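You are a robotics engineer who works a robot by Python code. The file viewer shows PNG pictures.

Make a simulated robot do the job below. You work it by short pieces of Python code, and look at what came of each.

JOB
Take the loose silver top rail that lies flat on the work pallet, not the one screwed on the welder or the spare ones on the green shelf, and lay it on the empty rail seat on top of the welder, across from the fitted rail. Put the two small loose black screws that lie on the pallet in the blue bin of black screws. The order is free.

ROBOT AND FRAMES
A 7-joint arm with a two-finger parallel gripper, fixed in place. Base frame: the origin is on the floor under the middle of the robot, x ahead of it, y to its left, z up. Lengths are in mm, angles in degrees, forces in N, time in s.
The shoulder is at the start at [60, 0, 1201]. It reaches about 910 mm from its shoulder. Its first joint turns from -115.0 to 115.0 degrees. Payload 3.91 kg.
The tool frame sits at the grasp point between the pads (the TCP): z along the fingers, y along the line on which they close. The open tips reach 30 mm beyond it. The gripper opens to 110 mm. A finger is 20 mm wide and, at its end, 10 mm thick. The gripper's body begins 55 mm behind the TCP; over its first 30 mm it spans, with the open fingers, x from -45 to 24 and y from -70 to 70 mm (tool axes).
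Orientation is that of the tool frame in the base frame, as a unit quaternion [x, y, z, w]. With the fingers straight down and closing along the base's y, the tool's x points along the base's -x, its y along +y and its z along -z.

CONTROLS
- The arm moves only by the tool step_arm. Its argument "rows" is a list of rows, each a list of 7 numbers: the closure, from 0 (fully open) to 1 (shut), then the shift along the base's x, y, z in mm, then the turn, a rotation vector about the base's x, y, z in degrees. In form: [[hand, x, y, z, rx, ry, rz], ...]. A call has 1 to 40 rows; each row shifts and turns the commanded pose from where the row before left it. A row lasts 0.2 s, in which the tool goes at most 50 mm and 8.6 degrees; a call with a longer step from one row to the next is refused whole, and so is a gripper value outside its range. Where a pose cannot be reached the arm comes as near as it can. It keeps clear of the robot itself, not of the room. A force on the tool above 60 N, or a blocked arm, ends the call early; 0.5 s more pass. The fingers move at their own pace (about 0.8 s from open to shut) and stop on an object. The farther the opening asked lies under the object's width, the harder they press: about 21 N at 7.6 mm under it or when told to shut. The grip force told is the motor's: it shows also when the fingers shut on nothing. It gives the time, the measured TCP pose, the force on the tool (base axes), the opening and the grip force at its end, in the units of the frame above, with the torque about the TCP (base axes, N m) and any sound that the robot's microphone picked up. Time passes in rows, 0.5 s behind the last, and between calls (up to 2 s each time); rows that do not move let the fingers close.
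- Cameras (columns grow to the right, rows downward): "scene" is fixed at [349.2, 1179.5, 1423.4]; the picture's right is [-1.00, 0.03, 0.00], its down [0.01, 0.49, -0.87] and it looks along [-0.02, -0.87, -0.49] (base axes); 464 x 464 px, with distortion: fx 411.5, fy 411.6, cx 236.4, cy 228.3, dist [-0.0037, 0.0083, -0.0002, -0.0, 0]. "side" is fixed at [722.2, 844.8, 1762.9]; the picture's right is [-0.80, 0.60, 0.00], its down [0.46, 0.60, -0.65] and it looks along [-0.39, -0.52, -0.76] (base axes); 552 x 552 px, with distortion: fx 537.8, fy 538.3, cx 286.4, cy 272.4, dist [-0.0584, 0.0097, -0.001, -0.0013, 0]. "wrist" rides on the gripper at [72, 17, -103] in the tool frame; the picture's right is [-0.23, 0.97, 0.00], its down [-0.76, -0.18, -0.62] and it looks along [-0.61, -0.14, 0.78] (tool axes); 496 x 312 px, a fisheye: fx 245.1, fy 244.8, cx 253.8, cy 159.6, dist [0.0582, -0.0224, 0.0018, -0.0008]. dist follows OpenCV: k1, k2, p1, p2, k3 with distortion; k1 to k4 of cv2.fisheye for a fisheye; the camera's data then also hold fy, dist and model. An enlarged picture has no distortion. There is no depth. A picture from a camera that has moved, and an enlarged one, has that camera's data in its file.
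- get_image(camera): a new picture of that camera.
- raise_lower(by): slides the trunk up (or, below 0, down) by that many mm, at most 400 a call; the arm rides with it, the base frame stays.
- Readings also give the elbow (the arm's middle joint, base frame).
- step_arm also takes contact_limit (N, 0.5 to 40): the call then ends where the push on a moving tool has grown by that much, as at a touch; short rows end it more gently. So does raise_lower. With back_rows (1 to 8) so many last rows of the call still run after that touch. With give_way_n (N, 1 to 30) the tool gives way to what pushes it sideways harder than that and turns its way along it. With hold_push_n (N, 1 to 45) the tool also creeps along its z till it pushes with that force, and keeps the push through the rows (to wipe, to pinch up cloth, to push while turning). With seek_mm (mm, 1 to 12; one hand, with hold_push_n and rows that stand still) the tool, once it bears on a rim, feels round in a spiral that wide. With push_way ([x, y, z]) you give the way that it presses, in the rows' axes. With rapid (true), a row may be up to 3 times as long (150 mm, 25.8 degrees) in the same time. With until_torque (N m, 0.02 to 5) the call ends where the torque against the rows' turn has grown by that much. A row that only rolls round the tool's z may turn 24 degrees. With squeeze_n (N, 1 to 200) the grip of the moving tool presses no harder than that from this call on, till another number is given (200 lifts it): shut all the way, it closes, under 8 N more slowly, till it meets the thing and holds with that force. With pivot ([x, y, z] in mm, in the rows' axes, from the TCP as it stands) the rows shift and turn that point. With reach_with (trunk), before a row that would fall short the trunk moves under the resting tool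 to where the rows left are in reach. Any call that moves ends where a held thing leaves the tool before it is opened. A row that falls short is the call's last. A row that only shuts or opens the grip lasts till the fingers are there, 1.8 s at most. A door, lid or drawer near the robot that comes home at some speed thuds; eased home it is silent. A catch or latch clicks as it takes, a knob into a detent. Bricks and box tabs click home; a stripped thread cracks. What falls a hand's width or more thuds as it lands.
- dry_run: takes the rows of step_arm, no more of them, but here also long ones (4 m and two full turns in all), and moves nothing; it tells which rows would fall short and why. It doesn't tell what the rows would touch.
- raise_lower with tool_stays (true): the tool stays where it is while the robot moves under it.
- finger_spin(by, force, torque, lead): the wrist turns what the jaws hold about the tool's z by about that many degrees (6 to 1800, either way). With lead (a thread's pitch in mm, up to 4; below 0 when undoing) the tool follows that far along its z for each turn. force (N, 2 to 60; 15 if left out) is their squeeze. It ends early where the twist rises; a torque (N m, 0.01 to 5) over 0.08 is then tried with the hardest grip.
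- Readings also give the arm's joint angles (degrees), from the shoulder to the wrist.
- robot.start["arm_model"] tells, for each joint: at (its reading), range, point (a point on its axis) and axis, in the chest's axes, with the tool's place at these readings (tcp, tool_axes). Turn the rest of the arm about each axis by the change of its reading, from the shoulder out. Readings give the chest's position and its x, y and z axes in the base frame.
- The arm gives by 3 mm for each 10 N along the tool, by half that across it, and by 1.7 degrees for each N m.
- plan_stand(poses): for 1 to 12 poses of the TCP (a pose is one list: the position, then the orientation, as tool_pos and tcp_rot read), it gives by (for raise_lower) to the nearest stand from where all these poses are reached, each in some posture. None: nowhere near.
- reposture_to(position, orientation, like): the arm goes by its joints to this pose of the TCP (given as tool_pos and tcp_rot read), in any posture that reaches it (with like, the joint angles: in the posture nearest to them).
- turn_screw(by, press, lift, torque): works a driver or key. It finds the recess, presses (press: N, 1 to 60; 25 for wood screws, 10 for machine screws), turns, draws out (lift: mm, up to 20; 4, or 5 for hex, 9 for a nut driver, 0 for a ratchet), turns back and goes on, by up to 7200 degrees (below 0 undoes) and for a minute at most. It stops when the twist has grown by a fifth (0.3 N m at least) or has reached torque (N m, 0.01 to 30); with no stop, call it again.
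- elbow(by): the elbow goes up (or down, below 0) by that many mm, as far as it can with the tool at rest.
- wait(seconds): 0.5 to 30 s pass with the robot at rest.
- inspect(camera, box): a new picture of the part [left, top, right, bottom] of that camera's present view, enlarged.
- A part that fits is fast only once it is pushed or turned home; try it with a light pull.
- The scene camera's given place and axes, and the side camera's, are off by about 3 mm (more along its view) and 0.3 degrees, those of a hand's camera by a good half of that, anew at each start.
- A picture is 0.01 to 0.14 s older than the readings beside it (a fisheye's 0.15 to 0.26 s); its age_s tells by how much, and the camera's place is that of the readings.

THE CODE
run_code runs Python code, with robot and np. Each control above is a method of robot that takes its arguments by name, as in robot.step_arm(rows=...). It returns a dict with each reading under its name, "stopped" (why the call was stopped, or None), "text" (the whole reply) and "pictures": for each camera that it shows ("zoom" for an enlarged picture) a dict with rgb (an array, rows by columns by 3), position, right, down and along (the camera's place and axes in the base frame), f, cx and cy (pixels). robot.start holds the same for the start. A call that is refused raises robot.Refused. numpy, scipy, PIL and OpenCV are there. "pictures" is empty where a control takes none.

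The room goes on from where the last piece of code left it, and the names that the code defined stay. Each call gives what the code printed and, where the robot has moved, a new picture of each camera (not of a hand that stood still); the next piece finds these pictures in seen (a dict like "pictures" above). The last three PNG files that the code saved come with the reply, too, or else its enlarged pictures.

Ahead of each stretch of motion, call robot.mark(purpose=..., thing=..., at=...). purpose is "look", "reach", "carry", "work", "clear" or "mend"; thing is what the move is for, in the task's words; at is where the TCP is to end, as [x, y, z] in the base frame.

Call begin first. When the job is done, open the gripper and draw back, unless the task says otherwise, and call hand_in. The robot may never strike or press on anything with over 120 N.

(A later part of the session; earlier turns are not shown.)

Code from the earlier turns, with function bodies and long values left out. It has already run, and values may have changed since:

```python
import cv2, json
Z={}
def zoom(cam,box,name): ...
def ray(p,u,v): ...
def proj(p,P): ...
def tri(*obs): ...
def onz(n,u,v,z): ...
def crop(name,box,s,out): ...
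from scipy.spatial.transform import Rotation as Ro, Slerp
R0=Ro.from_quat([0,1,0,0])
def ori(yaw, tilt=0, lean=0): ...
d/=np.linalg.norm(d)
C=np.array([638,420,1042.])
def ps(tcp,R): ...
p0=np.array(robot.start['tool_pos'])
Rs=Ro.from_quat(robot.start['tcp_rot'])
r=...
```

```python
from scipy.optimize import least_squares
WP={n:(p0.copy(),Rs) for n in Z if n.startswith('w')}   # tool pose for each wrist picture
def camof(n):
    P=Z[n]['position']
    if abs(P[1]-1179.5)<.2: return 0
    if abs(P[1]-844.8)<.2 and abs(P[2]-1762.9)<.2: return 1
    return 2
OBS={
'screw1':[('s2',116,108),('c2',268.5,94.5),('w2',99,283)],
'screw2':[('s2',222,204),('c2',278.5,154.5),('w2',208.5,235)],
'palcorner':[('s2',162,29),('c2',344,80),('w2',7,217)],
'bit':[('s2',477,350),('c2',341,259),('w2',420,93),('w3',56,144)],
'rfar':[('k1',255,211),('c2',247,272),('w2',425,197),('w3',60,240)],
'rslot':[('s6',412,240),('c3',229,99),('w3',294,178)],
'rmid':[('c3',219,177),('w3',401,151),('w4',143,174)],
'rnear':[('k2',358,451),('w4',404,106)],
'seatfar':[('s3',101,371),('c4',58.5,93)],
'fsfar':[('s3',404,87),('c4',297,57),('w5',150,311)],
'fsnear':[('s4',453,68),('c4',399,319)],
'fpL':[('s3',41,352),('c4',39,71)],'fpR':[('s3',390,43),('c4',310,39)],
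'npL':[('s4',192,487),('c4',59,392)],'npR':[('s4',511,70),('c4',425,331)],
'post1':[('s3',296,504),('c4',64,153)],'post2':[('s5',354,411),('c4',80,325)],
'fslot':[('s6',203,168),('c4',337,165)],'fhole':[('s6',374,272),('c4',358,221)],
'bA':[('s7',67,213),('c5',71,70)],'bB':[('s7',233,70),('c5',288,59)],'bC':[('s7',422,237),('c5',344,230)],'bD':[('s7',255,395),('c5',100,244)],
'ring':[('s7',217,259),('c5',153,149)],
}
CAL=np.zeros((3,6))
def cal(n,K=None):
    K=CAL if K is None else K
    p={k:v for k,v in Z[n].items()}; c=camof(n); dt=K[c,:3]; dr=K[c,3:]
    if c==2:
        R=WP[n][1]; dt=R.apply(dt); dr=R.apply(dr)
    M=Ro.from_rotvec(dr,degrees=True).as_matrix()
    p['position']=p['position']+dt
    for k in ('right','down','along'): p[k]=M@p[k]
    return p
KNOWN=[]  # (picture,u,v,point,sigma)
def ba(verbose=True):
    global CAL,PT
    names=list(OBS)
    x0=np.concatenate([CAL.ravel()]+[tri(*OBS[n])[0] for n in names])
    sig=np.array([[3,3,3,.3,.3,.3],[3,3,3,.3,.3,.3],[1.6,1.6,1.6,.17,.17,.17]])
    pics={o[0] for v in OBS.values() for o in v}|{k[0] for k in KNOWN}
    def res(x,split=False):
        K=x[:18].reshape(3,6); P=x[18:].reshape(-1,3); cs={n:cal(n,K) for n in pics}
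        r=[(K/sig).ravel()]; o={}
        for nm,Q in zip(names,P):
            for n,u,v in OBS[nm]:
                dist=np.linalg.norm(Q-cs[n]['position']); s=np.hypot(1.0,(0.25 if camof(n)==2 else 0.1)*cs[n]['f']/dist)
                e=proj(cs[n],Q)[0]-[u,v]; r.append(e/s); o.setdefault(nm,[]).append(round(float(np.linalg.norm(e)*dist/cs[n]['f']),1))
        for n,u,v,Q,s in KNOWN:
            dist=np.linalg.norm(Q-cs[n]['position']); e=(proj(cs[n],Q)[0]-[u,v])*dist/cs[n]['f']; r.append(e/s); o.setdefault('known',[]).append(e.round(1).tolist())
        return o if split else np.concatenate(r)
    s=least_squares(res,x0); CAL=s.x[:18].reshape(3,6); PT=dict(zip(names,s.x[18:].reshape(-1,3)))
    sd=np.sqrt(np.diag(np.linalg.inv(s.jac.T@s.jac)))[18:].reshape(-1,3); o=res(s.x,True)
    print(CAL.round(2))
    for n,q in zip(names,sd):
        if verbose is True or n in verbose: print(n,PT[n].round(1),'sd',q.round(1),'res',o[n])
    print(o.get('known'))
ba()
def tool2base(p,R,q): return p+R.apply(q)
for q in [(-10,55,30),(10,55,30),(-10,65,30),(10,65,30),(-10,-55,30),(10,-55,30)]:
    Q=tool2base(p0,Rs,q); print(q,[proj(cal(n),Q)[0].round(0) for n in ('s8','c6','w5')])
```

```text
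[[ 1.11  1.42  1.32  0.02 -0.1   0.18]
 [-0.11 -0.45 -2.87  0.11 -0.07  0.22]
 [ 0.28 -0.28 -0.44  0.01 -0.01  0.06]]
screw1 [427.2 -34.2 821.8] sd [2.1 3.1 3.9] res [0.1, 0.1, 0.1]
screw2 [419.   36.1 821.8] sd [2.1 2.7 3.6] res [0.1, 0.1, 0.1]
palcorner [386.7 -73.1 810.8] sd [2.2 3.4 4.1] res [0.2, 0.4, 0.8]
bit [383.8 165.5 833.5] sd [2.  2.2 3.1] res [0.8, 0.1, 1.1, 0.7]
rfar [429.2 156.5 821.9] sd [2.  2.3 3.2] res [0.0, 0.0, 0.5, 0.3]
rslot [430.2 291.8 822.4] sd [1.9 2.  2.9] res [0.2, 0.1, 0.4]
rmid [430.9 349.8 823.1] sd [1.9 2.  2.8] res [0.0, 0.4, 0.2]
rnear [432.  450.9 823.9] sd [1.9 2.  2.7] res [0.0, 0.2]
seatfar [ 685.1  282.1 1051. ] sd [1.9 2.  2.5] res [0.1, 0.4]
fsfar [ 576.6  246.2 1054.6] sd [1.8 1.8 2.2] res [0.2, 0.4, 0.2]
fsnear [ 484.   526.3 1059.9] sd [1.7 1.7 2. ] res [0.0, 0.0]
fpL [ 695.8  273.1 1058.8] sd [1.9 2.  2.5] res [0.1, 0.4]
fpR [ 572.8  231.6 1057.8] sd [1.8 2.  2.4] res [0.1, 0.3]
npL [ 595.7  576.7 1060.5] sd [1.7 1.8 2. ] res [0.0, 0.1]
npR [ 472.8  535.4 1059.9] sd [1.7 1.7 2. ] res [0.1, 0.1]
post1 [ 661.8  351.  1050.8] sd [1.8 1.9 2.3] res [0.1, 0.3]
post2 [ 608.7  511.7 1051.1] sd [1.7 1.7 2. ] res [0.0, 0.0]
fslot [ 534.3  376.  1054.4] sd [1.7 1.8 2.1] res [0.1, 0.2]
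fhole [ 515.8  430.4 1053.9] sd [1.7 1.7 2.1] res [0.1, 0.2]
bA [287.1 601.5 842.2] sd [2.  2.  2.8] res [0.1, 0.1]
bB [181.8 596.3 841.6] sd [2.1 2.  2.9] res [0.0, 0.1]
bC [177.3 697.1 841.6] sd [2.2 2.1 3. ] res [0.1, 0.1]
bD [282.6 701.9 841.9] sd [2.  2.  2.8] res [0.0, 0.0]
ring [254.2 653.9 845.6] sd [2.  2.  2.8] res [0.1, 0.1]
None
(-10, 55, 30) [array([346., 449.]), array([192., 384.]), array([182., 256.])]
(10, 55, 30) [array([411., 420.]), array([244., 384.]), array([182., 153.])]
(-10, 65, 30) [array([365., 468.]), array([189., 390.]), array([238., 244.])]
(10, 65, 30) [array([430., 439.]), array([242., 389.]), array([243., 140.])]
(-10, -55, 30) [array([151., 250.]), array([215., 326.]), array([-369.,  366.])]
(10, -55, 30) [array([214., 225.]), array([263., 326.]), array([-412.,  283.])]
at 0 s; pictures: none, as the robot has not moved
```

```python
ST={'p':p0.copy(),'R':Rs,'h':0.0}
def show(r):
    print({k:r.get(k) for k in ('stopped','time_s','tool_pos','tcp_rot','ft_force','wrist_torque','opening','gripper_force','joint angles','elbow','chest position')})
    for l in r['text'].split('\n'):
        if 'sound' in l or 'heard' in l or 'mean' in l: print(l)
def mkrows(wps,R1=None,h1=None,v=44,w=7.5,blend=60,rspan=(0,1),hspan=(0,1),acc=14,start=None):
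    S=start or ST
    P=[S['p']]+[np.array(q,float) for q in wps]; pts=[P[0]]
    for i in range(1,len(P)-1):
        a,b,c=P[i-1],P[i],P[i+1]; la,lc=np.linalg.norm(b-a),np.linalg.norm(c-b)
        bl=blend[i-1] if isinstance(blend,(list,tuple)) else blend
        A=b+(a-b)/la*min(bl,la*(0.7 if i==1 else .5)); B=b+(c-b)/lc*min(bl,lc*(0.7 if i==len(P)-2 else .5))
        pts+=[(1-t)**2*A+2*t*(1-t)*b+t*t*B for t in np.linspace(0,1,20)]
    pts=np.array(pts+[P[-1]]); s=np.r_[0,np.cumsum(np.linalg.norm(np.diff(pts,axis=0),axis=1)+1e-9)]; L=s[-1]
    R1=S['R'] if R1 is None else R1; h1=S['h'] if h1 is None else h1
    rv=(R1*S['R'].inv()).as_rotvec(degrees=True)
    for n in range(1,200):
        k=np.arange(n); sp=np.minimum(np.minimum(k+1,n-k)*acc,v).astype(float); u=np.r_[0,np.cumsum(sp)]/sp.sum()
        Q=np.stack([np.interp(u*L,s,pts[:,j]) for j in range(3)],1)
        ur=np.clip((u-rspan[0])/(rspan[1]-rspan[0]),0,1)
        if sp.sum()>=L and np.max(np.diff(ur))*np.linalg.norm(rv)<=w: break
    uh=np.clip((u-hspan[0])/(hspan[1]-hspan[0]),0,1)
    rows=[[float(S['h']+(h1-S['h'])*uh[i+1])]+list(map(float,Q[i+1]-Q[i]))+list(map(float,rv*(ur[i+1]-ur[i]))) for i in range(n)]
    return rows,{'p':P[-1].copy(),'R':R1,'h':h1}
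def run(rows,end,**kw):
    global LAST
    r=robot.step_arm(rows=rows,**kw); LAST=r; show(r)
    ST.update(end)
    if r['stopped']: ST['p']=np.array(r['tool_pos']); ST['R']=Ro.from_quat(r['tcp_rot'])
    print('cmd',ST['p'].round(1),'err',(np.array(r['tool_pos'])-ST['p']).round(1),(Ro.from_quat(r['tcp_rot'])*ST['R'].inv()).as_rotvec(degrees=True).round(2))
    return r
def go(wps,R1=None,h1=None,kw={},**k):
    rows,end=mkrows(wps,R1,h1,**k)
    t=robot.dry_run(rows=rows)['text']
    if 'every row' not in t: raise Exception(t)
    return run(rows,end,**kw)
def hand(o): return 1-o/110.
def wz(box,name):
    zoom('wrist',box,name); WP[name]=(np.array(LAST['tool_pos']),Ro.from_quat(LAST['tcp_rot']))
robot.mark(purpose='reach',thing='first small loose black screw on the pallet',at=[419,36,843])
r=go([[419,36,960],[419,36,885]],ori(0),hand(26),hspan=(0,.7))
wz([150,60,290,200],'w6')
zoom('side',[135,190,227,282],'s9')
zoom('scene',[165,160,242,237],'c7')
```

```text
{'stopped': None, 'time_s': 2.7, 'tool_pos': [419.7, 35.3, 885.4], 'tcp_rot': [-0.001, 1.0, 0.001, -0.001], 'ft_force': [0.1, -0.2, -0.2], 'wrist_torque': [0.0, -0.02, -0.02], 'opening': 25.8, 'gripper_force': 0.0, 'joint angles': [-6.0, 53.4, -0.5, 128.4, -14.8, -1.8, 20.5], 'elbow': [393.7, 30.1, 1401.8], 'chest position': [2.2, 0.1, 1202.5]}
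cmd [419.  36. 885.] err [ 0.7 -0.7  0.4] [0.11 0.11 0.11]
w6 (496, 496, 3) {'position': array([347.6,  51. , 989.3]), 'right': array([0.2264, 0.9741, 0.0017]), 'down': array([ 0.7624, -0.1783,  0.6221]), 'along': array([ 0.6062, -0.1395, -0.783 ]), 'f': 791.7, 'cx': 372.1, 'cy': 357.2, 'age_s': 0.191}
s9 (552, 552, 3) {'position': array([ 722.2,  844.8, 1762.9]), 'right': array([-0.797,  0.604,  0.   ]), 'down': array([ 0.4581,  0.6045, -0.6517]), 'along': array([-0.3936, -0.5194, -0.7585]), 'f': 3205.0, 'cx': 906.2, 'cy': 493.7, 'age_s': 0.123}
c7 (464, 464, 3) {'position': array([ 349.2, 1179.5, 1423.4]), 'right': array([-0.9996,  0.0269,  0.    ]), 'down': array([ 0.0133,  0.4932, -0.8698]), 'along': array([-0.0234, -0.8695, -0.4934]), 'f': 2478.6, 'cx': 430.2, 'cy': 411.4, 'age_s': 0.112}
at 3 s; pictures: scene, wrist, side, w6.png, s9.png, c7.png
```

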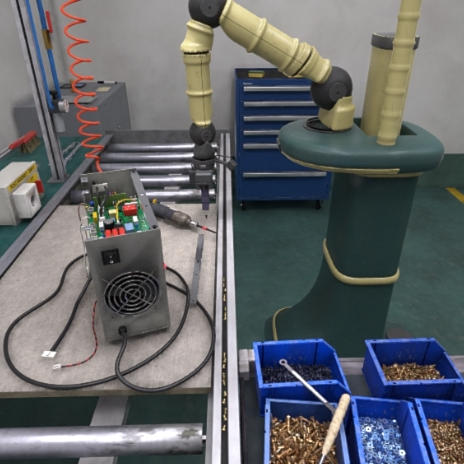

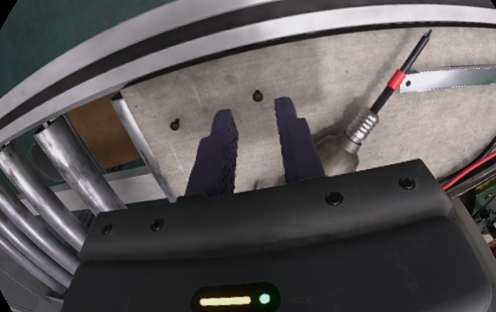

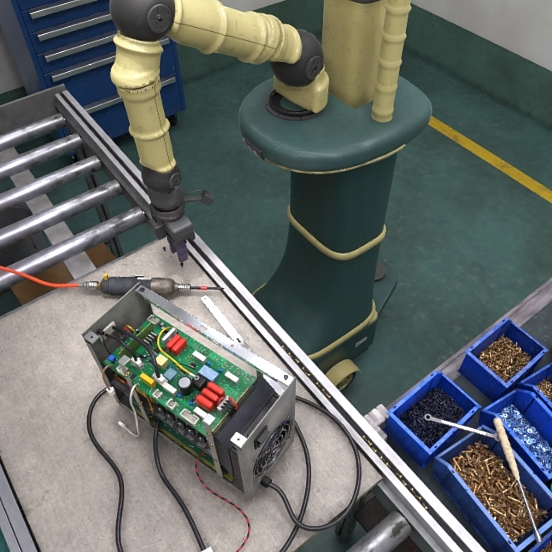

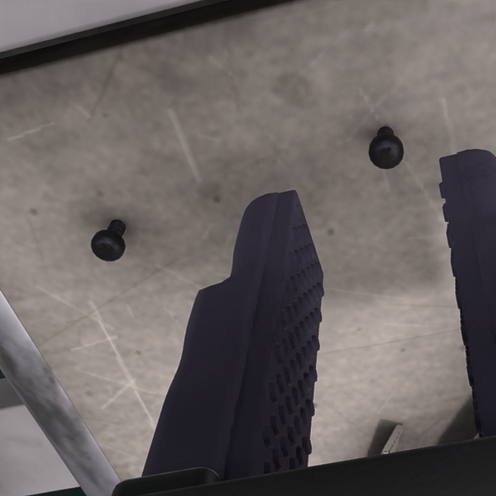

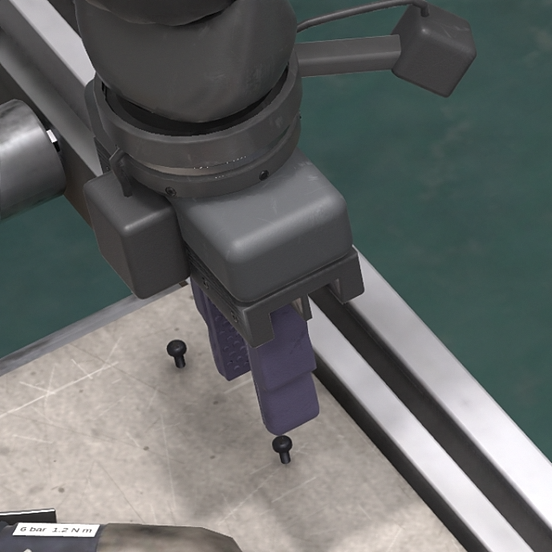

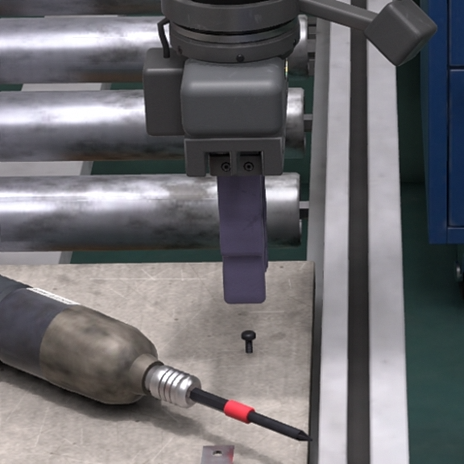

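```python
wz([380,20,470,110],'w7')
wz([95,65,185,155],'w8')
wz([212,70,295,153],'w9')
pp,RR=WP['w6']
for q in [(-10,12.9,30),(10,12.9,30),(-10,22.9,30),(10,22.9,30),(-10,-12.9,30),(10,-12.9,30)]:
    Q=tool2base(pp,RR,q); print(q,[proj(cal(n),Q)[0].round(0) for n in ('s9','c7','w9')])
```

```text
w7 (496, 496, 3) {'position': array([347.6,  51. , 989.3]), 'right': array([0.2264, 0.9741, 0.0017]), 'down': array([ 0.7624, -0.1783,  0.6221]), 'along': array([ 0.6062, -0.1395, -0.783 ]), 'f': 634.9, 'cx': -358.1, 'cy': 594.3, 'age_s': 0.191}
w8 (496, 496, 3) {'position': array([347.6,  51. , 989.3]), 'right': array([0.2264, 0.9741, 0.0017]), 'down': array([ 0.7624, -0.1783,  0.6221]), 'along': array([ 0.6062, -0.1395, -0.783 ]), 'f': 1010.8, 'cx': 785.8, 'cy': 491.9, 'age_s': 0.191}
w9 (496, 496, 3) {'position': array([347.6,  51. , 989.3]), 'right': array([0.2264, 0.9741, 0.0017]), 'down': array([ 0.7624, -0.1783,  0.6221]), 'along': array([ 0.6062, -0.1395, -0.783 ]), 'f': 1391.7, 'cx': 249.6, 'cy': 533.5, 'age_s': 0.191}
(-10, 12.9, 30) [array([261., 417.]), array([224., 288.]), array([394., 351.])]
(10, 12.9, 30) [array([307., 393.]), array([263., 288.]), array([362., 187.])]
(-10, 22.9, 30) [array([274., 433.]), array([223., 297.]), array([483., 333.])]
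(10, 22.9, 30) [array([320., 409.]), array([263., 297.]), array([458., 166.])]
(-10, -12.9, 30) [array([227., 377.]), array([226., 266.]), array([171., 395.])]
(10, -12.9, 30) [array([273., 354.]), array([265., 265.]), array([121., 240.])]
at 3 s; pictures: w7.png, w8.png, w9.png
```

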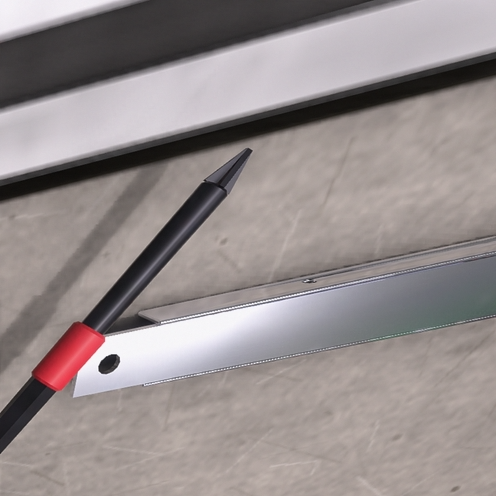

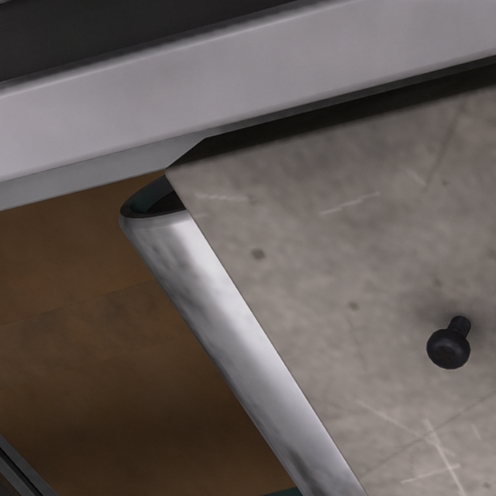

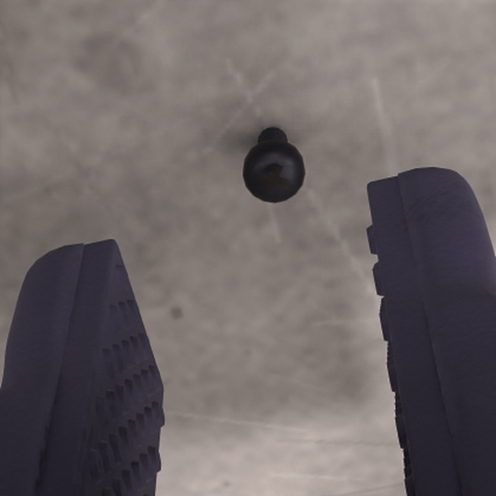

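```python
OBS['screw1']+= [('w8',448.5,348)]
OBS['screw2']+= [('w9',273.5,171)]
OBS['palcorner']+= [('w8',164,171)]
OBS['bit']+= [('w7',249,149)]
OBS['rfar']+= [('w7',109,364)]
OBS['s2foot']=[('s2',226,220),('c2',279.5,170),('w9',272.5,140)]
OBS['s1foot']=[('s2',121,124),('c2',270,109),('w8',460,326)]
pp,RR=WP['w9']
KNOWN[:]=[('w9',367,183,tool2base(pp,RR,(10,13.4,30)),0.8),('w9',115,239,tool2base(pp,RR,(10,-13.4,30)),0.8)]
ba()
```

```text
[[ 0.73  0.61  0.23 -0.11 -0.15  0.21]
 [-0.27 -1.02 -3.    0.06 -0.07  0.19]
 [ 0.21 -0.34 -0.69 -0.04 -0.05  0.06]]
screw1 [427.4 -32.5 825.1] sd [0.9 0.7 1.6] res [0.4, 0.1, 0.2, 0.2]
screw2 [419.3  37.4 825.1] sd [0.8 0.6 1.5] res [0.1, 0.2, 0.1, 0.0]
palcorner [387.4 -70.8 814.9] sd [0.9 0.9 1.8] res [0.2, 0.2, 1.3, 0.2]
bit [384.1 166.3 836.5] sd [0.8 0.6 1.4] res [0.6, 0.1, 1.5, 1.2, 0.3]
rfar [429.3 156.6 824.2] sd [0.8 0.6 1.4] res [0.0, 0.3, 0.9, 0.4, 0.4]
rslot [430.4 291.8 824.8] sd [0.9 0.7 1.5] res [0.2, 0.1, 0.4]
rmid [431.1 349.6 825.3] sd [1.  0.7 1.5] res [0.0, 0.4, 0.2]
rnear [432.2 450.6 825.9] sd [1.1 0.8 1.5] res [0.0, 0.1]
seatfar [ 684.8  282.1 1052.8] sd [1.  1.2 1.6] res [0.1, 0.3]
fsfar [ 576.4  246.2 1056.2] sd [0.9 0.8 1.3] res [0.2, 0.4, 0.3]
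fsnear [ 484.   525.6 1060.9] sd [1.  1.1 1.5] res [0.0, 0.0]
fpL [ 695.4  273.1 1060.6] sd [1.  1.2 1.6] res [0.1, 0.3]
fpR [ 572.7  231.8 1059.6] sd [0.9 1.1 1.5] res [0.1, 0.3]
npL [ 595.6  575.9 1061.3] sd [1.1 1.1 1.5] res [0.0, 0.1]
npR [ 472.9  534.7 1060.8] sd [1.  1.1 1.5] res [0.1, 0.1]
post1 [ 661.6  350.8 1052.3] sd [1.  1.1 1.5] res [0.1, 0.3]
post2 [ 608.5  511.  1052.1] sd [1.  1.1 1.5] res [0.0, 0.0]
fslot [ 534.2  375.7 1055.8] sd [0.9 1.1 1.4] res [0.1, 0.2]
fhole [ 515.7  430.  1055.1] sd [0.9 1.1 1.4] res [0.1, 0.2]
bA [287.5 600.8 843.7] sd [1.3 1.2 2. ] res [0.1, 0.2]
bB [182.6 595.7 843.2] sd [1.4 1.3 2.1] res [0.0, 0.0]
bC [178.  696.3 843. ] sd [1.5 1.4 2.3] res [0.1, 0.1]
bD [283.1 701.  843.2] sd [1.4 1.3 2.1] res [0.1, 0.1]
ring [254.8 653.1 847. ] sd [1.4 1.3 2.1] res [0.0, 0.1]
s2foot [419.2  37.5 815.8] sd [0.8 0.6 1.5] res [0.0, 0.1, 0.0]
s1foot [427.3 -32.3 816.4] sd [0.9 0.7 1.7] res [0.2, 0.3, 0.1]
[[-0.2, 0.1], [0.1, -0.1]]
at 3 s; pictures: none, as the robot has not moved
```

```python
def aim(q): return np.array(q,float)-(np.array(LAST['tool_pos'])-ST['p'])
robot.mark(purpose='reach',thing='first small loose black screw on the pallet',at=[419.3,37.4,848.5])
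rows,end=mkrows([aim([419.3,37.4,848.5])],acc=6,v=14)
rows+=[[hand(20),0,0,0,0,0,0],[hand(14),0,0,0,0,0,0],[1.0,0,0,0,0,0,0]]; end['h']=1.0
r=run(rows,end,squeeze_n=12)
wz([212,80,295,163],'w10')
zoom('side',[135,210,227,302],'s10')
```

```text
{'stopped': None, 'time_s': 5.2, 'tool_pos': [420.8, 38.5, 849.0], 'tcp_rot': [0.001, 1.0, 0.001, -0.003], 'ft_force': [0.3, 0.0, -1.1], 'wrist_torque': [0.02, -0.01, 0.0], 'opening': 6.9, 'gripper_force': 10.3, 'joint angles': [-7.3, 59.2, -1.4, 125.9, -14.1, -5.1, 20.6], 'elbow': [412.5, 42.7, 1370.2], 'chest position': [2.3, 0.1, 1202.5]}
mean force: [-0.01, -0.18, 0.26]
cmd [418.6  38.1 848.1] err [2.2 0.4 0.9] [ 0.11  0.34 -0.11]
w10 (496, 496, 3) {'position': array([349. ,  55.1, 952.5]), 'right': array([2.279e-01, 9.737e-01, 9.000e-04]), 'down': array([ 0.7639, -0.1793,  0.62  ]), 'along': array([ 0.6039, -0.1406, -0.7847]), 'f': 1409.9, 'cx': 249.6, 'cy': 476.4, 'age_s': 0.196}
s10 (552, 552, 3) {'position': array([ 722.2,  844.8, 1762.9]), 'right': array([-0.797,  0.604,  0.   ]), 'down': array([ 0.4581,  0.6045, -0.6517]), 'along': array([-0.3936, -0.5194, -0.7585]), 'f': 3208.0, 'cx': 906.5, 'cy': 373.8, 'age_s': 0.094}
at 5 s; pictures: scene, wrist, side, w10.png, s10.png
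```

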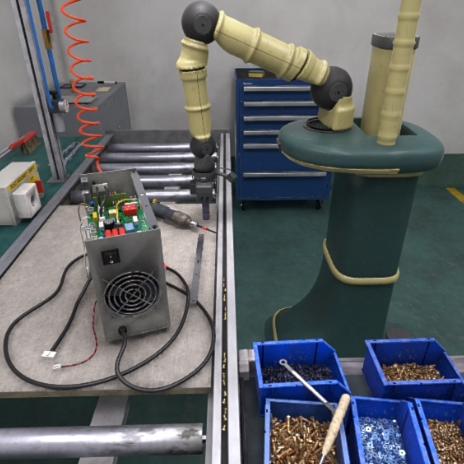

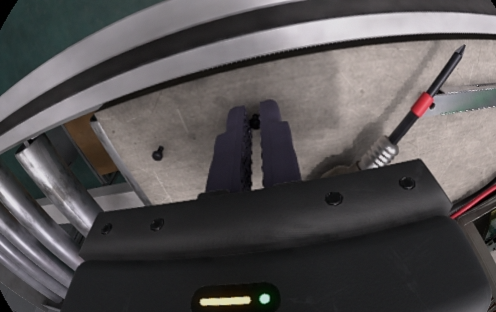

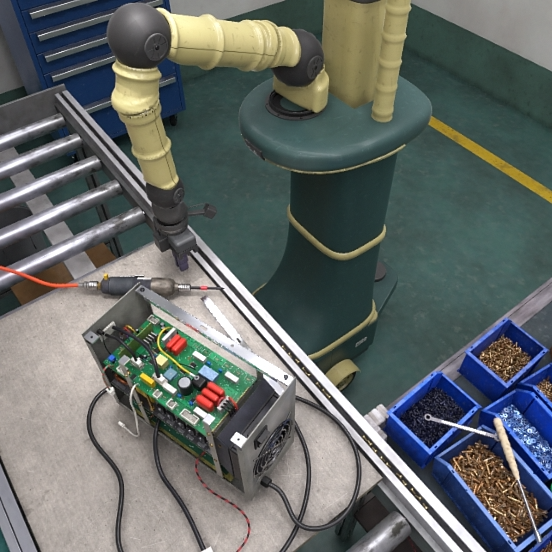

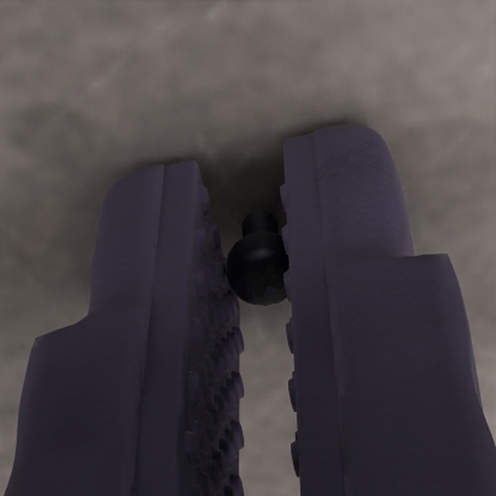

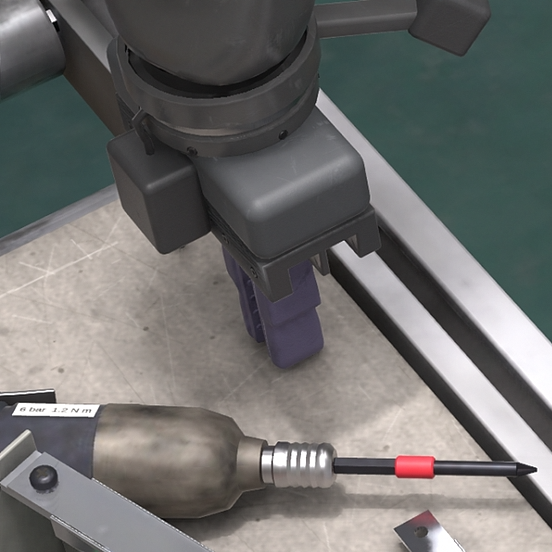

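```python
robot.mark(purpose='carry',thing='first small black screw, to the blue bin of black screws',at=[203,643,848])
ST['p']=np.array(LAST['tool_pos'])
r=go([[420,40,935],[203,643,935],[203,643,848]],blend=60)
wz([170,50,340,220],'w11')
zoom('side',[380,360,500,480],'s11')
zoom('scene',[260,325,345,410],'c8')
```

```text
{'stopped': None, 'time_s': 9.7, 'tool_pos': [203.2, 642.6, 849.3], 'tcp_rot': [0.001, 1.0, 0.001, -0.003], 'ft_force': [0.5, 0.4, 0.3], 'wrist_torque': [-0.02, -0.03, -0.01], 'opening': 6.8, 'gripper_force': 18.0, 'joint angles': [-79.8, 82.5, -6.9, 45.5, 8.9, 52.4, 73.5], 'elbow': [132.4, 382.9, 1215.5], 'chest position': [2.2, 0.2, 1202.4]}
cmd [203. 643. 848.] err [ 0.2 -0.4  1.3] [ 0.11  0.34 -0.11]
w11 (496, 496, 3) {'position': array([131. , 658.5, 952.8]), 'right': array([ 0.2261,  0.9741, -0.0022]), 'down': array([ 0.7646, -0.1761,  0.62  ]), 'along': array([ 0.6035, -0.1419, -0.7846]), 'f': 649.8, 'cx': 244.0, 'cy': 323.4, 'age_s': 0.202}
s11 (552, 552, 3) {'position': array([ 722.2,  844.8, 1762.9]), 'right': array([-0.797,  0.604,  0.   ]), 'down': array([ 0.4581,  0.6045, -0.6517]), 'along': array([-0.3936, -0.5194, -0.7585]), 'f': 2392.6, 'cx': -418.4, 'cy': -390.5, 'age_s': 0.1}
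c8 (464, 464, 3) {'position': array([ 349.2, 1179.5, 1423.4]), 'right': array([-0.9996,  0.0269,  0.    ]), 'down': array([ 0.0133,  0.4932, -0.8698]), 'along': array([-0.0234, -0.8695, -0.4934]), 'f': 2243.7, 'cx': -128.7, 'cy': -527.3, 'age_s': 0.123}
at 10 s; pictures: scene, wrist, side, w11.png, s11.png, c8.png
```

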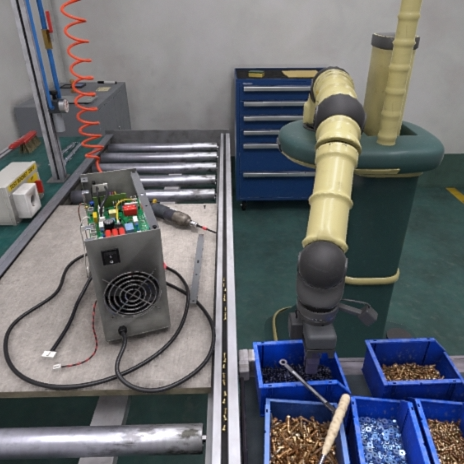

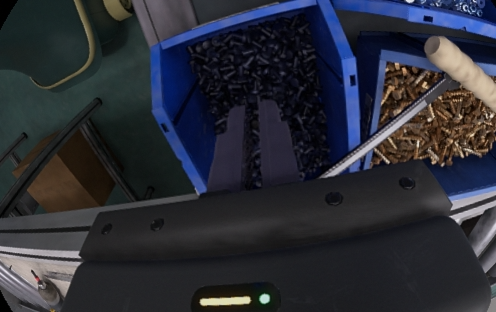

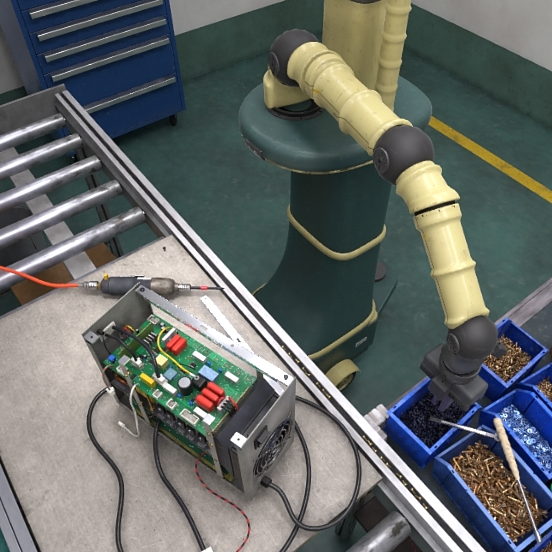

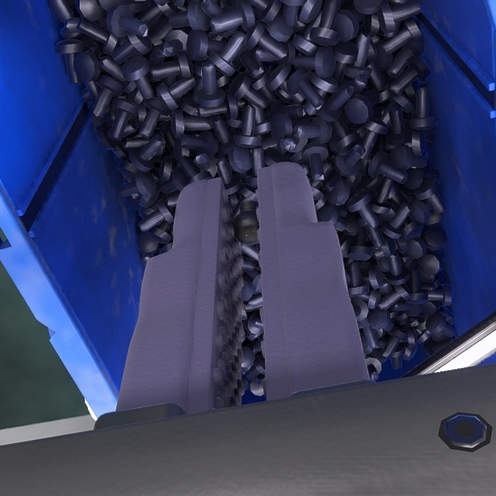

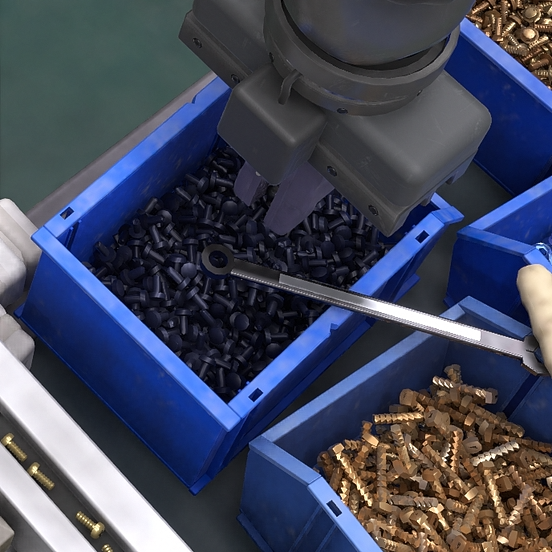

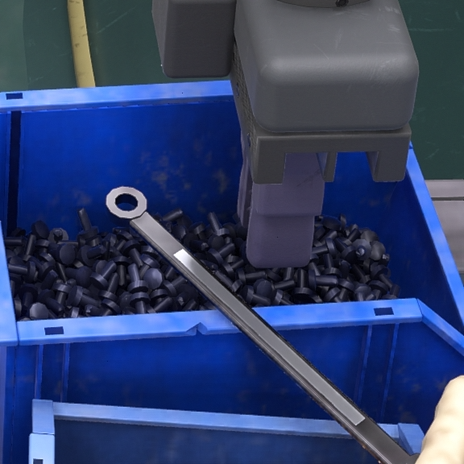

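```python
def ortho(n,xr,yr,z,s=0.25):
    X,Y=np.meshgrid(np.arange(*xr,s),np.arange(*yr,s),indexing='ij')
    P=np.stack([X.ravel(),Y.ravel(),np.full(X.size,z)],1); uv=proj(cal(n),P).astype(np.float32)
    return cv2.remap(Z[n]['rgb'],uv[:,0].reshape(X.shape),uv[:,1].reshape(X.shape),cv2.INTER_CUBIC)
for z in range(765,815,3):
    a,b=[cv2.GaussianBlur(ortho(n,(170,203),(620,660),z).mean(2),(0,0),2) for n in ('w11','s7')]
    print(z,round(np.corrcoef(a.ravel(),b.ravel())[0,1],2),end='; ')
wz([212,80,295,163],'w12')
```

```text
765 -0.07; 768 -0.09; 771 -0.0; 774 -0.08; 777 -0.02; 780 0.08; 783 -0.05; 786 0.34; 789 0.11; 792 0.08; 795 0.09; 798 0.04; 801 -0.05; 804 0.01; 807 -0.05; 810 -0.01; 813 -0.07; w12 (496, 496, 3) {'position': array([131. , 658.5, 952.8]), 'right': array([ 0.2261,  0.9741, -0.0022]), 'down': array([ 0.7646, -0.1761,  0.62  ]), 'along': array([ 0.6035, -0.1419, -0.7846]), 'f': 1409.9, 'cx': 249.6, 'cy': 476.4, 'age_s': 0.202}
at 10 s; pictures: w12.png
```

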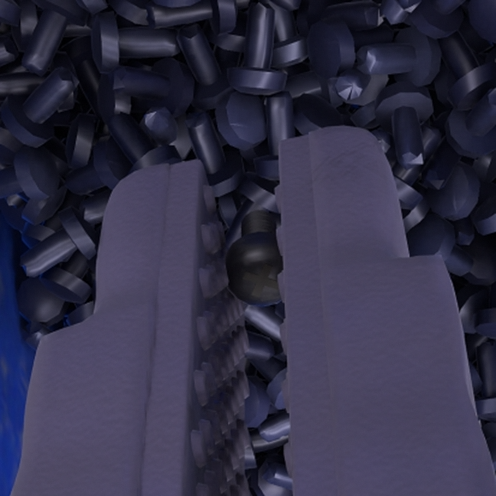

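```python
robot.mark(purpose='carry',thing='first small black screw, into the blue bin of black screws',at=[203,643,835])
ST['p']=np.array(LAST['tool_pos'])
rows,end=mkrows([[203,643,835]],acc=8,v=14)
rows+=[[hand(26),0,0,0,0,0,0]]; end['h']=hand(26)
r=run(rows,end)
wz([200,60,310,170],'w13')
zoom('side',[380,360,500,480],'s12')
```

```text
{'stopped': None, 'time_s': 10.6, 'tool_pos': [204.3, 642.9, 833.4], 'tcp_rot': [0.001, 1.0, 0.001, -0.003], 'ft_force': [-0.3, 0.3, -0.5], 'wrist_torque': [0.0, -0.03, -0.01], 'opening': 25.5, 'gripper_force': 0.1, 'joint angles': [-79.7, 84.8, -6.9, 43.1, 8.9, 52.6, 73.7], 'elbow': [133.6, 380.2, 1202.0], 'chest position': [2.3, 0.2, 1202.4]}
cmd [203. 643. 835.] err [ 1.3 -0.1 -1.6] [ 0.11  0.34 -0.11]
w13 (496, 496, 3) {'position': array([131.2, 660.6, 939.1]), 'right': array([ 0.2267,  0.974 , -0.0027]), 'down': array([ 0.7651, -0.1763,  0.6193]), 'along': array([ 0.6028, -0.1424, -0.7851]), 'f': 1038.9, 'cx': 242.2, 'cy': 450.7, 'age_s': 0.196}
s12 (552, 552, 3) {'position': array([ 722.2,  844.8, 1762.9]), 'right': array([-0.797,  0.604,  0.   ]), 'down': array([ 0.4581,  0.6045, -0.6517]), 'along': array([-0.3936, -0.5194, -0.7585]), 'f': 2392.6, 'cx': -418.4, 'cy': -390.5, 'age_s': 0.12}
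at 11 s; pictures: scene, wrist, side, w13.png, s12.png
```

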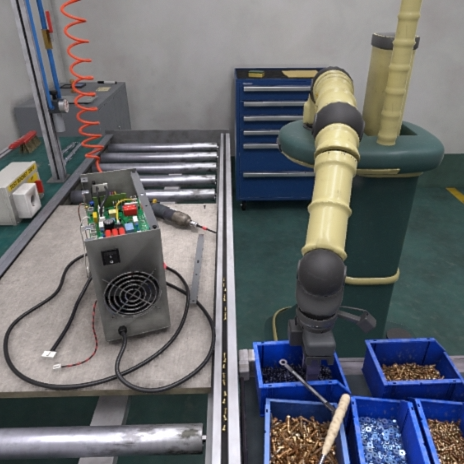

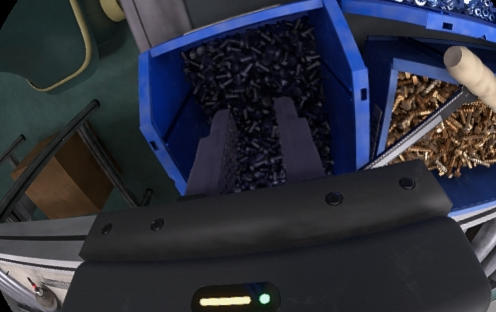

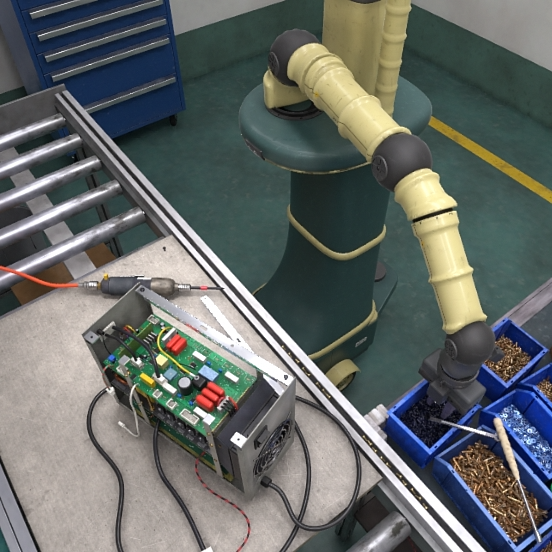

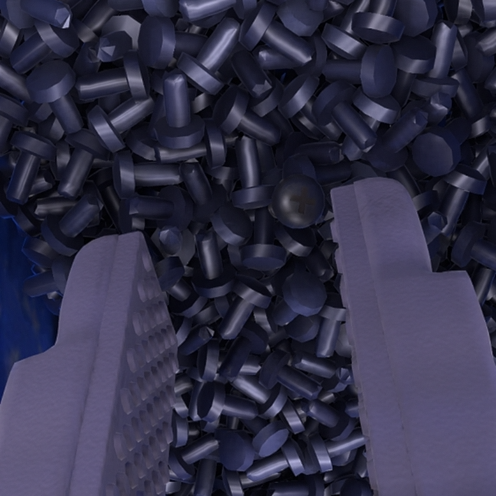

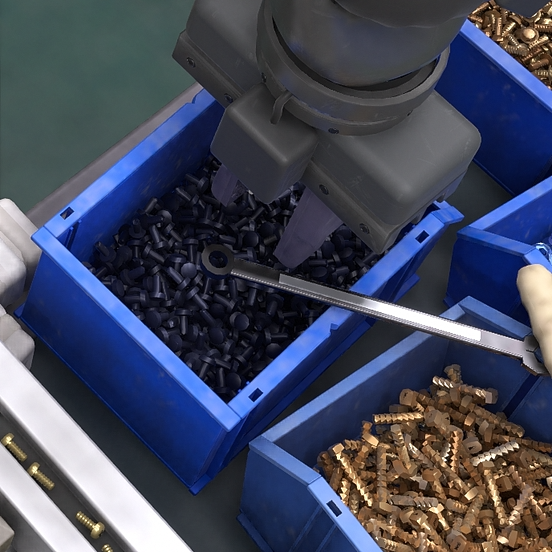

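```python
Mc=np.stack([Rs.inv().apply(robot.start['pictures']['wrist'][k]) for k in ('right','down','along')],1)
def campose(p):
    M=np.stack([p[k] for k in ('right','down','along')],1); R=Ro.from_matrix(M@np.linalg.inv(Mc))
    return p['position']-R.apply([72,17,-103.4]),R
for n in ('w1','w6','w10','w11','w13'):
    q,R=campose(Z[n]); print(n,q.round(1),WP[n][0],(R*R0.inv()).as_rotvec(degrees=True).round(2),(WP[n][1]*R0.inv()).as_rotvec(degrees=True).round(2))
def sync():
    q,R=campose(LAST['pictures']['wrist']) if 'wrist' in LAST['pictures'] else campose(seen['wrist'])
    ST['p']=(q+np.array(LAST['tool_pos'])+ST['p'])/3
    print('sync',ST['p'].round(1),'cam',q.round(1),(R*ST['R'].inv()).as_rotvec(degrees=True).round(2))
sync()
robot.mark(purpose='reach',thing='second small loose black screw on the pallet',at=[427.4,-32.3,849])
r=go([[203,643,935],[427.4,-32.3,935],[427.4,-32.3,849]],blend=[50,55],acc=11)
sync()
wz([212,80,295,163],'w14')
zoom('side',[120,190,212,282],'s13')
```

```text
w1 [ 442.9  158.8 1248.3] [ 442.8  158.5 1247.9] [-0.   -0.    0.11] [0.   0.   0.11]
w6 [419.6  34.6 885.8] [419.7  35.3 885.4] [0.19 0.04 0.18] [0.11 0.11 0.11]
w10 [420.7  38.5 848.8] [420.8  38.5 849. ] [0.18 0.2  0.09] [ 0.11  0.34 -0.11]
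w11 [202.6 641.8 849.1] [203.2 642.6 849.3] [0.01 0.24 0.2 ] [ 0.11  0.34 -0.11]
w13 [202.7 643.8 835.3] [204.3 642.9 833.4] [-0.01  0.29  0.17] [ 0.11  0.34 -0.11]
sync [203.3 643.2 834.6] cam [202.7 643.8 835.4] [0.   0.29 0.17]
{'stopped': None, 'time_s': 16.2, 'tool_pos': [425.0, -31.8, 846.7], 'tcp_rot': [0.001, 1.0, 0.001, -0.004], 'ft_force': [-0.8, 0.6, 0.3], 'wrist_torque': [0.03, -0.01, 0.02], 'opening': 25.5, 'gripper_force': 0.0, 'joint angles': [3.6, 59.6, -1.7, 124.8, -19.1, -4.4, 14.6], 'elbow': [414.3, -23.2, 1367.4], 'chest position': [2.4, 0.0, 1202.4]}
cmd [427.4 -32.3 849. ] err [-2.4  0.5 -2.3] [ 0.11  0.46 -0.11]
sync [351.7 193.2 843.7] cam [202.7 643.8 835.4] [0.   0.29 0.17]
w14 (496, 496, 3) {'position': array([353.7, -14.7, 950.5]), 'right': array([2.282e-01, 9.736e-01, 1.000e-04]), 'down': array([ 0.7641, -0.1791,  0.6198]), 'along': array([ 0.6034, -0.1414, -0.7848]), 'f': 1409.9, 'cx': 249.6, 'cy': 476.4, 'age_s': 0.187}
s13 (552, 552, 3) {'position': array([ 722.2,  844.8, 1762.9]), 'right': array([-0.797,  0.604,  0.   ]), 'down': array([ 0.4581,  0.6045, -0.6517]), 'along': array([-0.3936, -0.5194, -0.7585]), 'f': 3196.1, 'cx': 994.3, 'cy': 493.0, 'age_s': 0.119}
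at 16 s; pictures: scene, wrist, side, w14.png, s13.png
```

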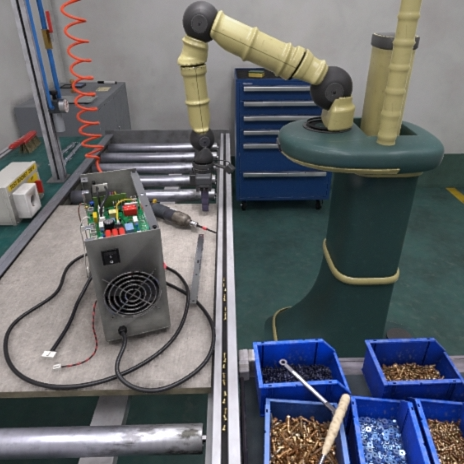

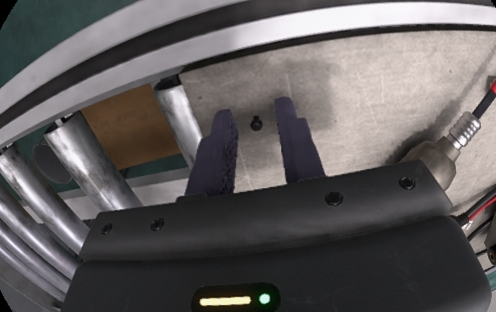

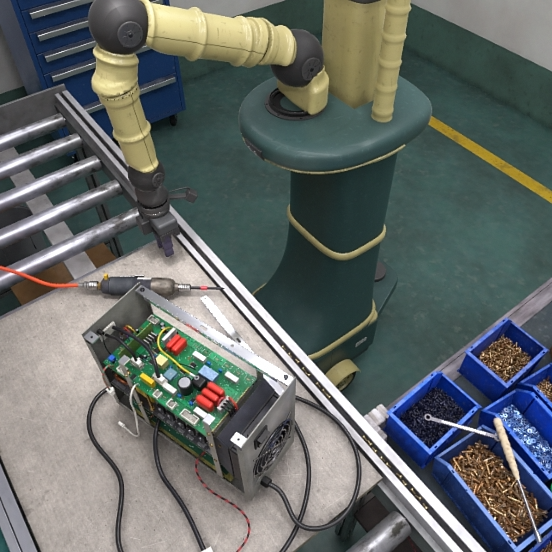

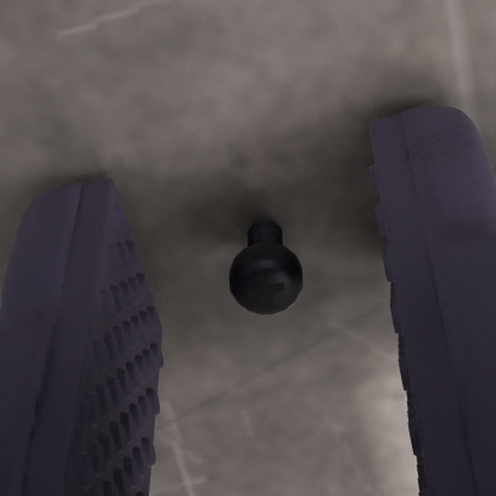

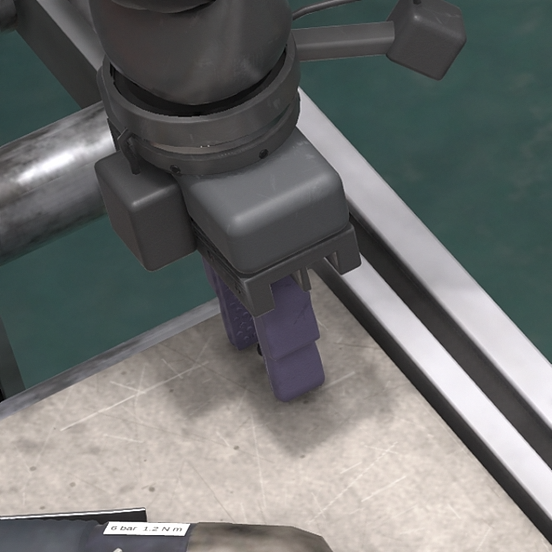

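```python
def sync(w=1):
    q,R=campose(robot.get_image(camera='wrist')['pictures']['wrist'])
    ST['p']=(q+np.array(LAST['tool_pos'])+w*ST['p'])/(2+w)
    print('sync',ST['p'].round(1),'cam',q.round(1),(R*ST['R'].inv()).as_rotvec(degrees=True).round(2))
sync(0)
robot.mark(purpose='reach',thing='second small loose black screw on the pallet',at=[425.2,-31.5,846.8])
rows=[[hand(20),0,0,0,0,0,0],[hand(14),0,0,0,0,0,0],[1.0,0,0,0,0,0,0]]
r=run(rows,{'h':1.0},squeeze_n=12)
wz([212,80,295,163],'w15')
```

```text
sync [425.2 -31.6 846.7] cam [425.3 -31.4 846.8] [0.14 0.23 0.08]
{'stopped': None, 'time_s': 17.4, 'tool_pos': [424.7, -31.6, 846.6], 'tcp_rot': [0.001, 1.0, 0.001, -0.003], 'ft_force': [0.4, -1.0, 0.0], 'wrist_torque': [0.01, -0.03, -0.03], 'opening': 7.3, 'gripper_force': 8.1, 'joint angles': [3.5, 59.6, -1.7, 124.9, -19.0, -4.5, 14.6], 'elbow': [414.3, -23.2, 1367.4], 'chest position': [2.4, 0.0, 1202.4]}
mean force: [0.25, -0.12, 0.79]
cmd [425.2 -31.6 846.7] err [-0.5 -0.  -0.1] [ 0.11  0.34 -0.11]
w15 (496, 496, 3) {'position': array([353.3, -14.6, 950.4]), 'right': array([2.281e-01, 9.737e-01, 1.000e-04]), 'down': array([ 0.7635, -0.1789,  0.6205]), 'along': array([ 0.6042, -0.1414, -0.7842]), 'f': 1409.9, 'cx': 249.6, 'cy': 476.4, 'age_s': 0.201}
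at 17 s; pictures: scene, wrist, side, w15.png
```

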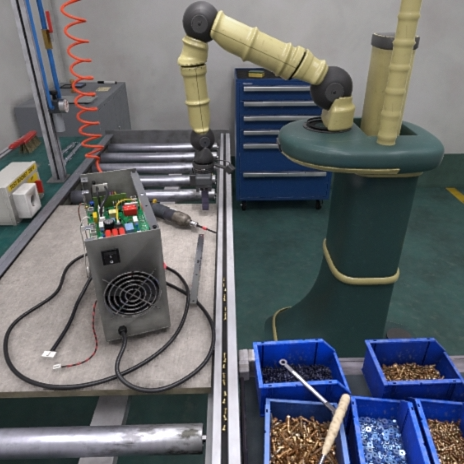

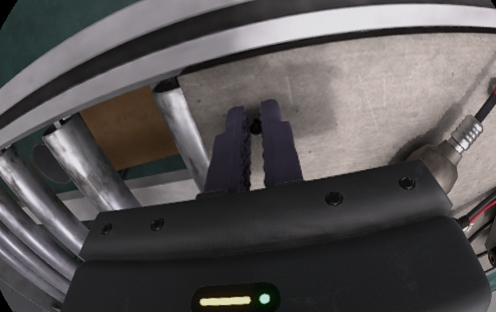

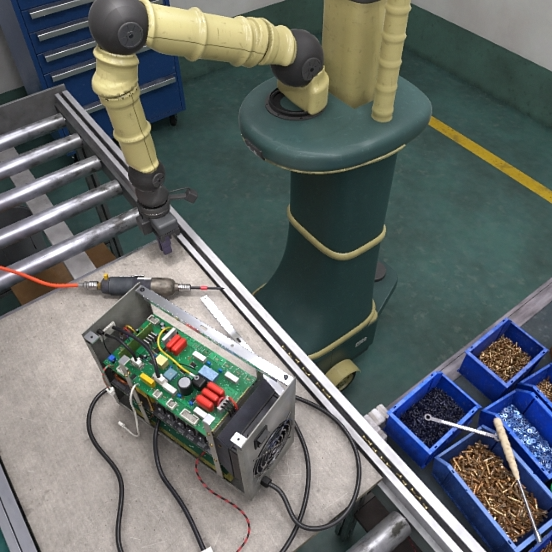

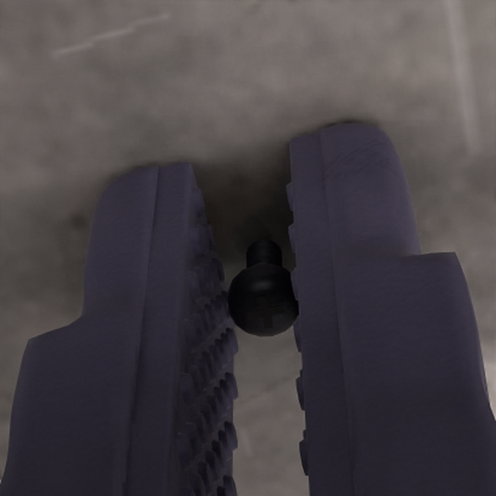

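```python
robot.mark(purpose='carry',thing='second small black screw, into the blue bin of black screws',at=[197,637,835])
r=go([[425.2,-30,935],[197,637,935],[197,637,835]],ori(90),blend=60,rspan=(0.08,0.85),acc=12)
sync()
wz([200,60,310,170],'w16')
zoom('side',[380,360,500,480],'s14')
```

```text
{'stopped': None, 'time_s': 22.4, 'tool_pos': [198.1, 638.4, 834.2], 'tcp_rot': [0.707, -0.707, -0.002, -0.001], 'ft_force': [-0.5, 0.1, -0.3], 'wrist_torque': [-0.01, -0.01, -0.01], 'opening': 7.2, 'gripper_force': 11.6, 'joint angles': [-70.6, 83.9, 19.5, 47.4, -24.9, 51.6, -1.2], 'elbow': [177.9, 375.3, 1206.2], 'chest position': [0.1, 0.8, 1199.6]}
cmd [197. 637. 835.] err [ 1.1  1.4 -0.8] [0.24 0.08 0.  ]
sync [198.3 637.8 835.1] cam [199.7 637.9 836.1] [ 0.28  0.18 -0.03]
w16 (496, 496, 3) {'position': array([183.1, 565.3, 939.2]), 'right': array([-0.9731,  0.2302,  0.0029]), 'down': array([0.1813, 0.7583, 0.6262]), 'along': array([ 0.142 ,  0.6099, -0.7797]), 'f': 1038.9, 'cx': 242.2, 'cy': 450.7, 'age_s': 0.212}
s14 (552, 552, 3) {'position': array([ 722.2,  844.8, 1762.9]), 'right': array([-0.797,  0.604,  0.   ]), 'down': array([ 0.4581,  0.6045, -0.6517]), 'along': array([-0.3936, -0.5194, -0.7585]), 'f': 2392.6, 'cx': -418.4, 'cy': -390.5, 'age_s': 0.11}
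at 23 s; pictures: scene, wrist, side, w16.png, s14.png
```

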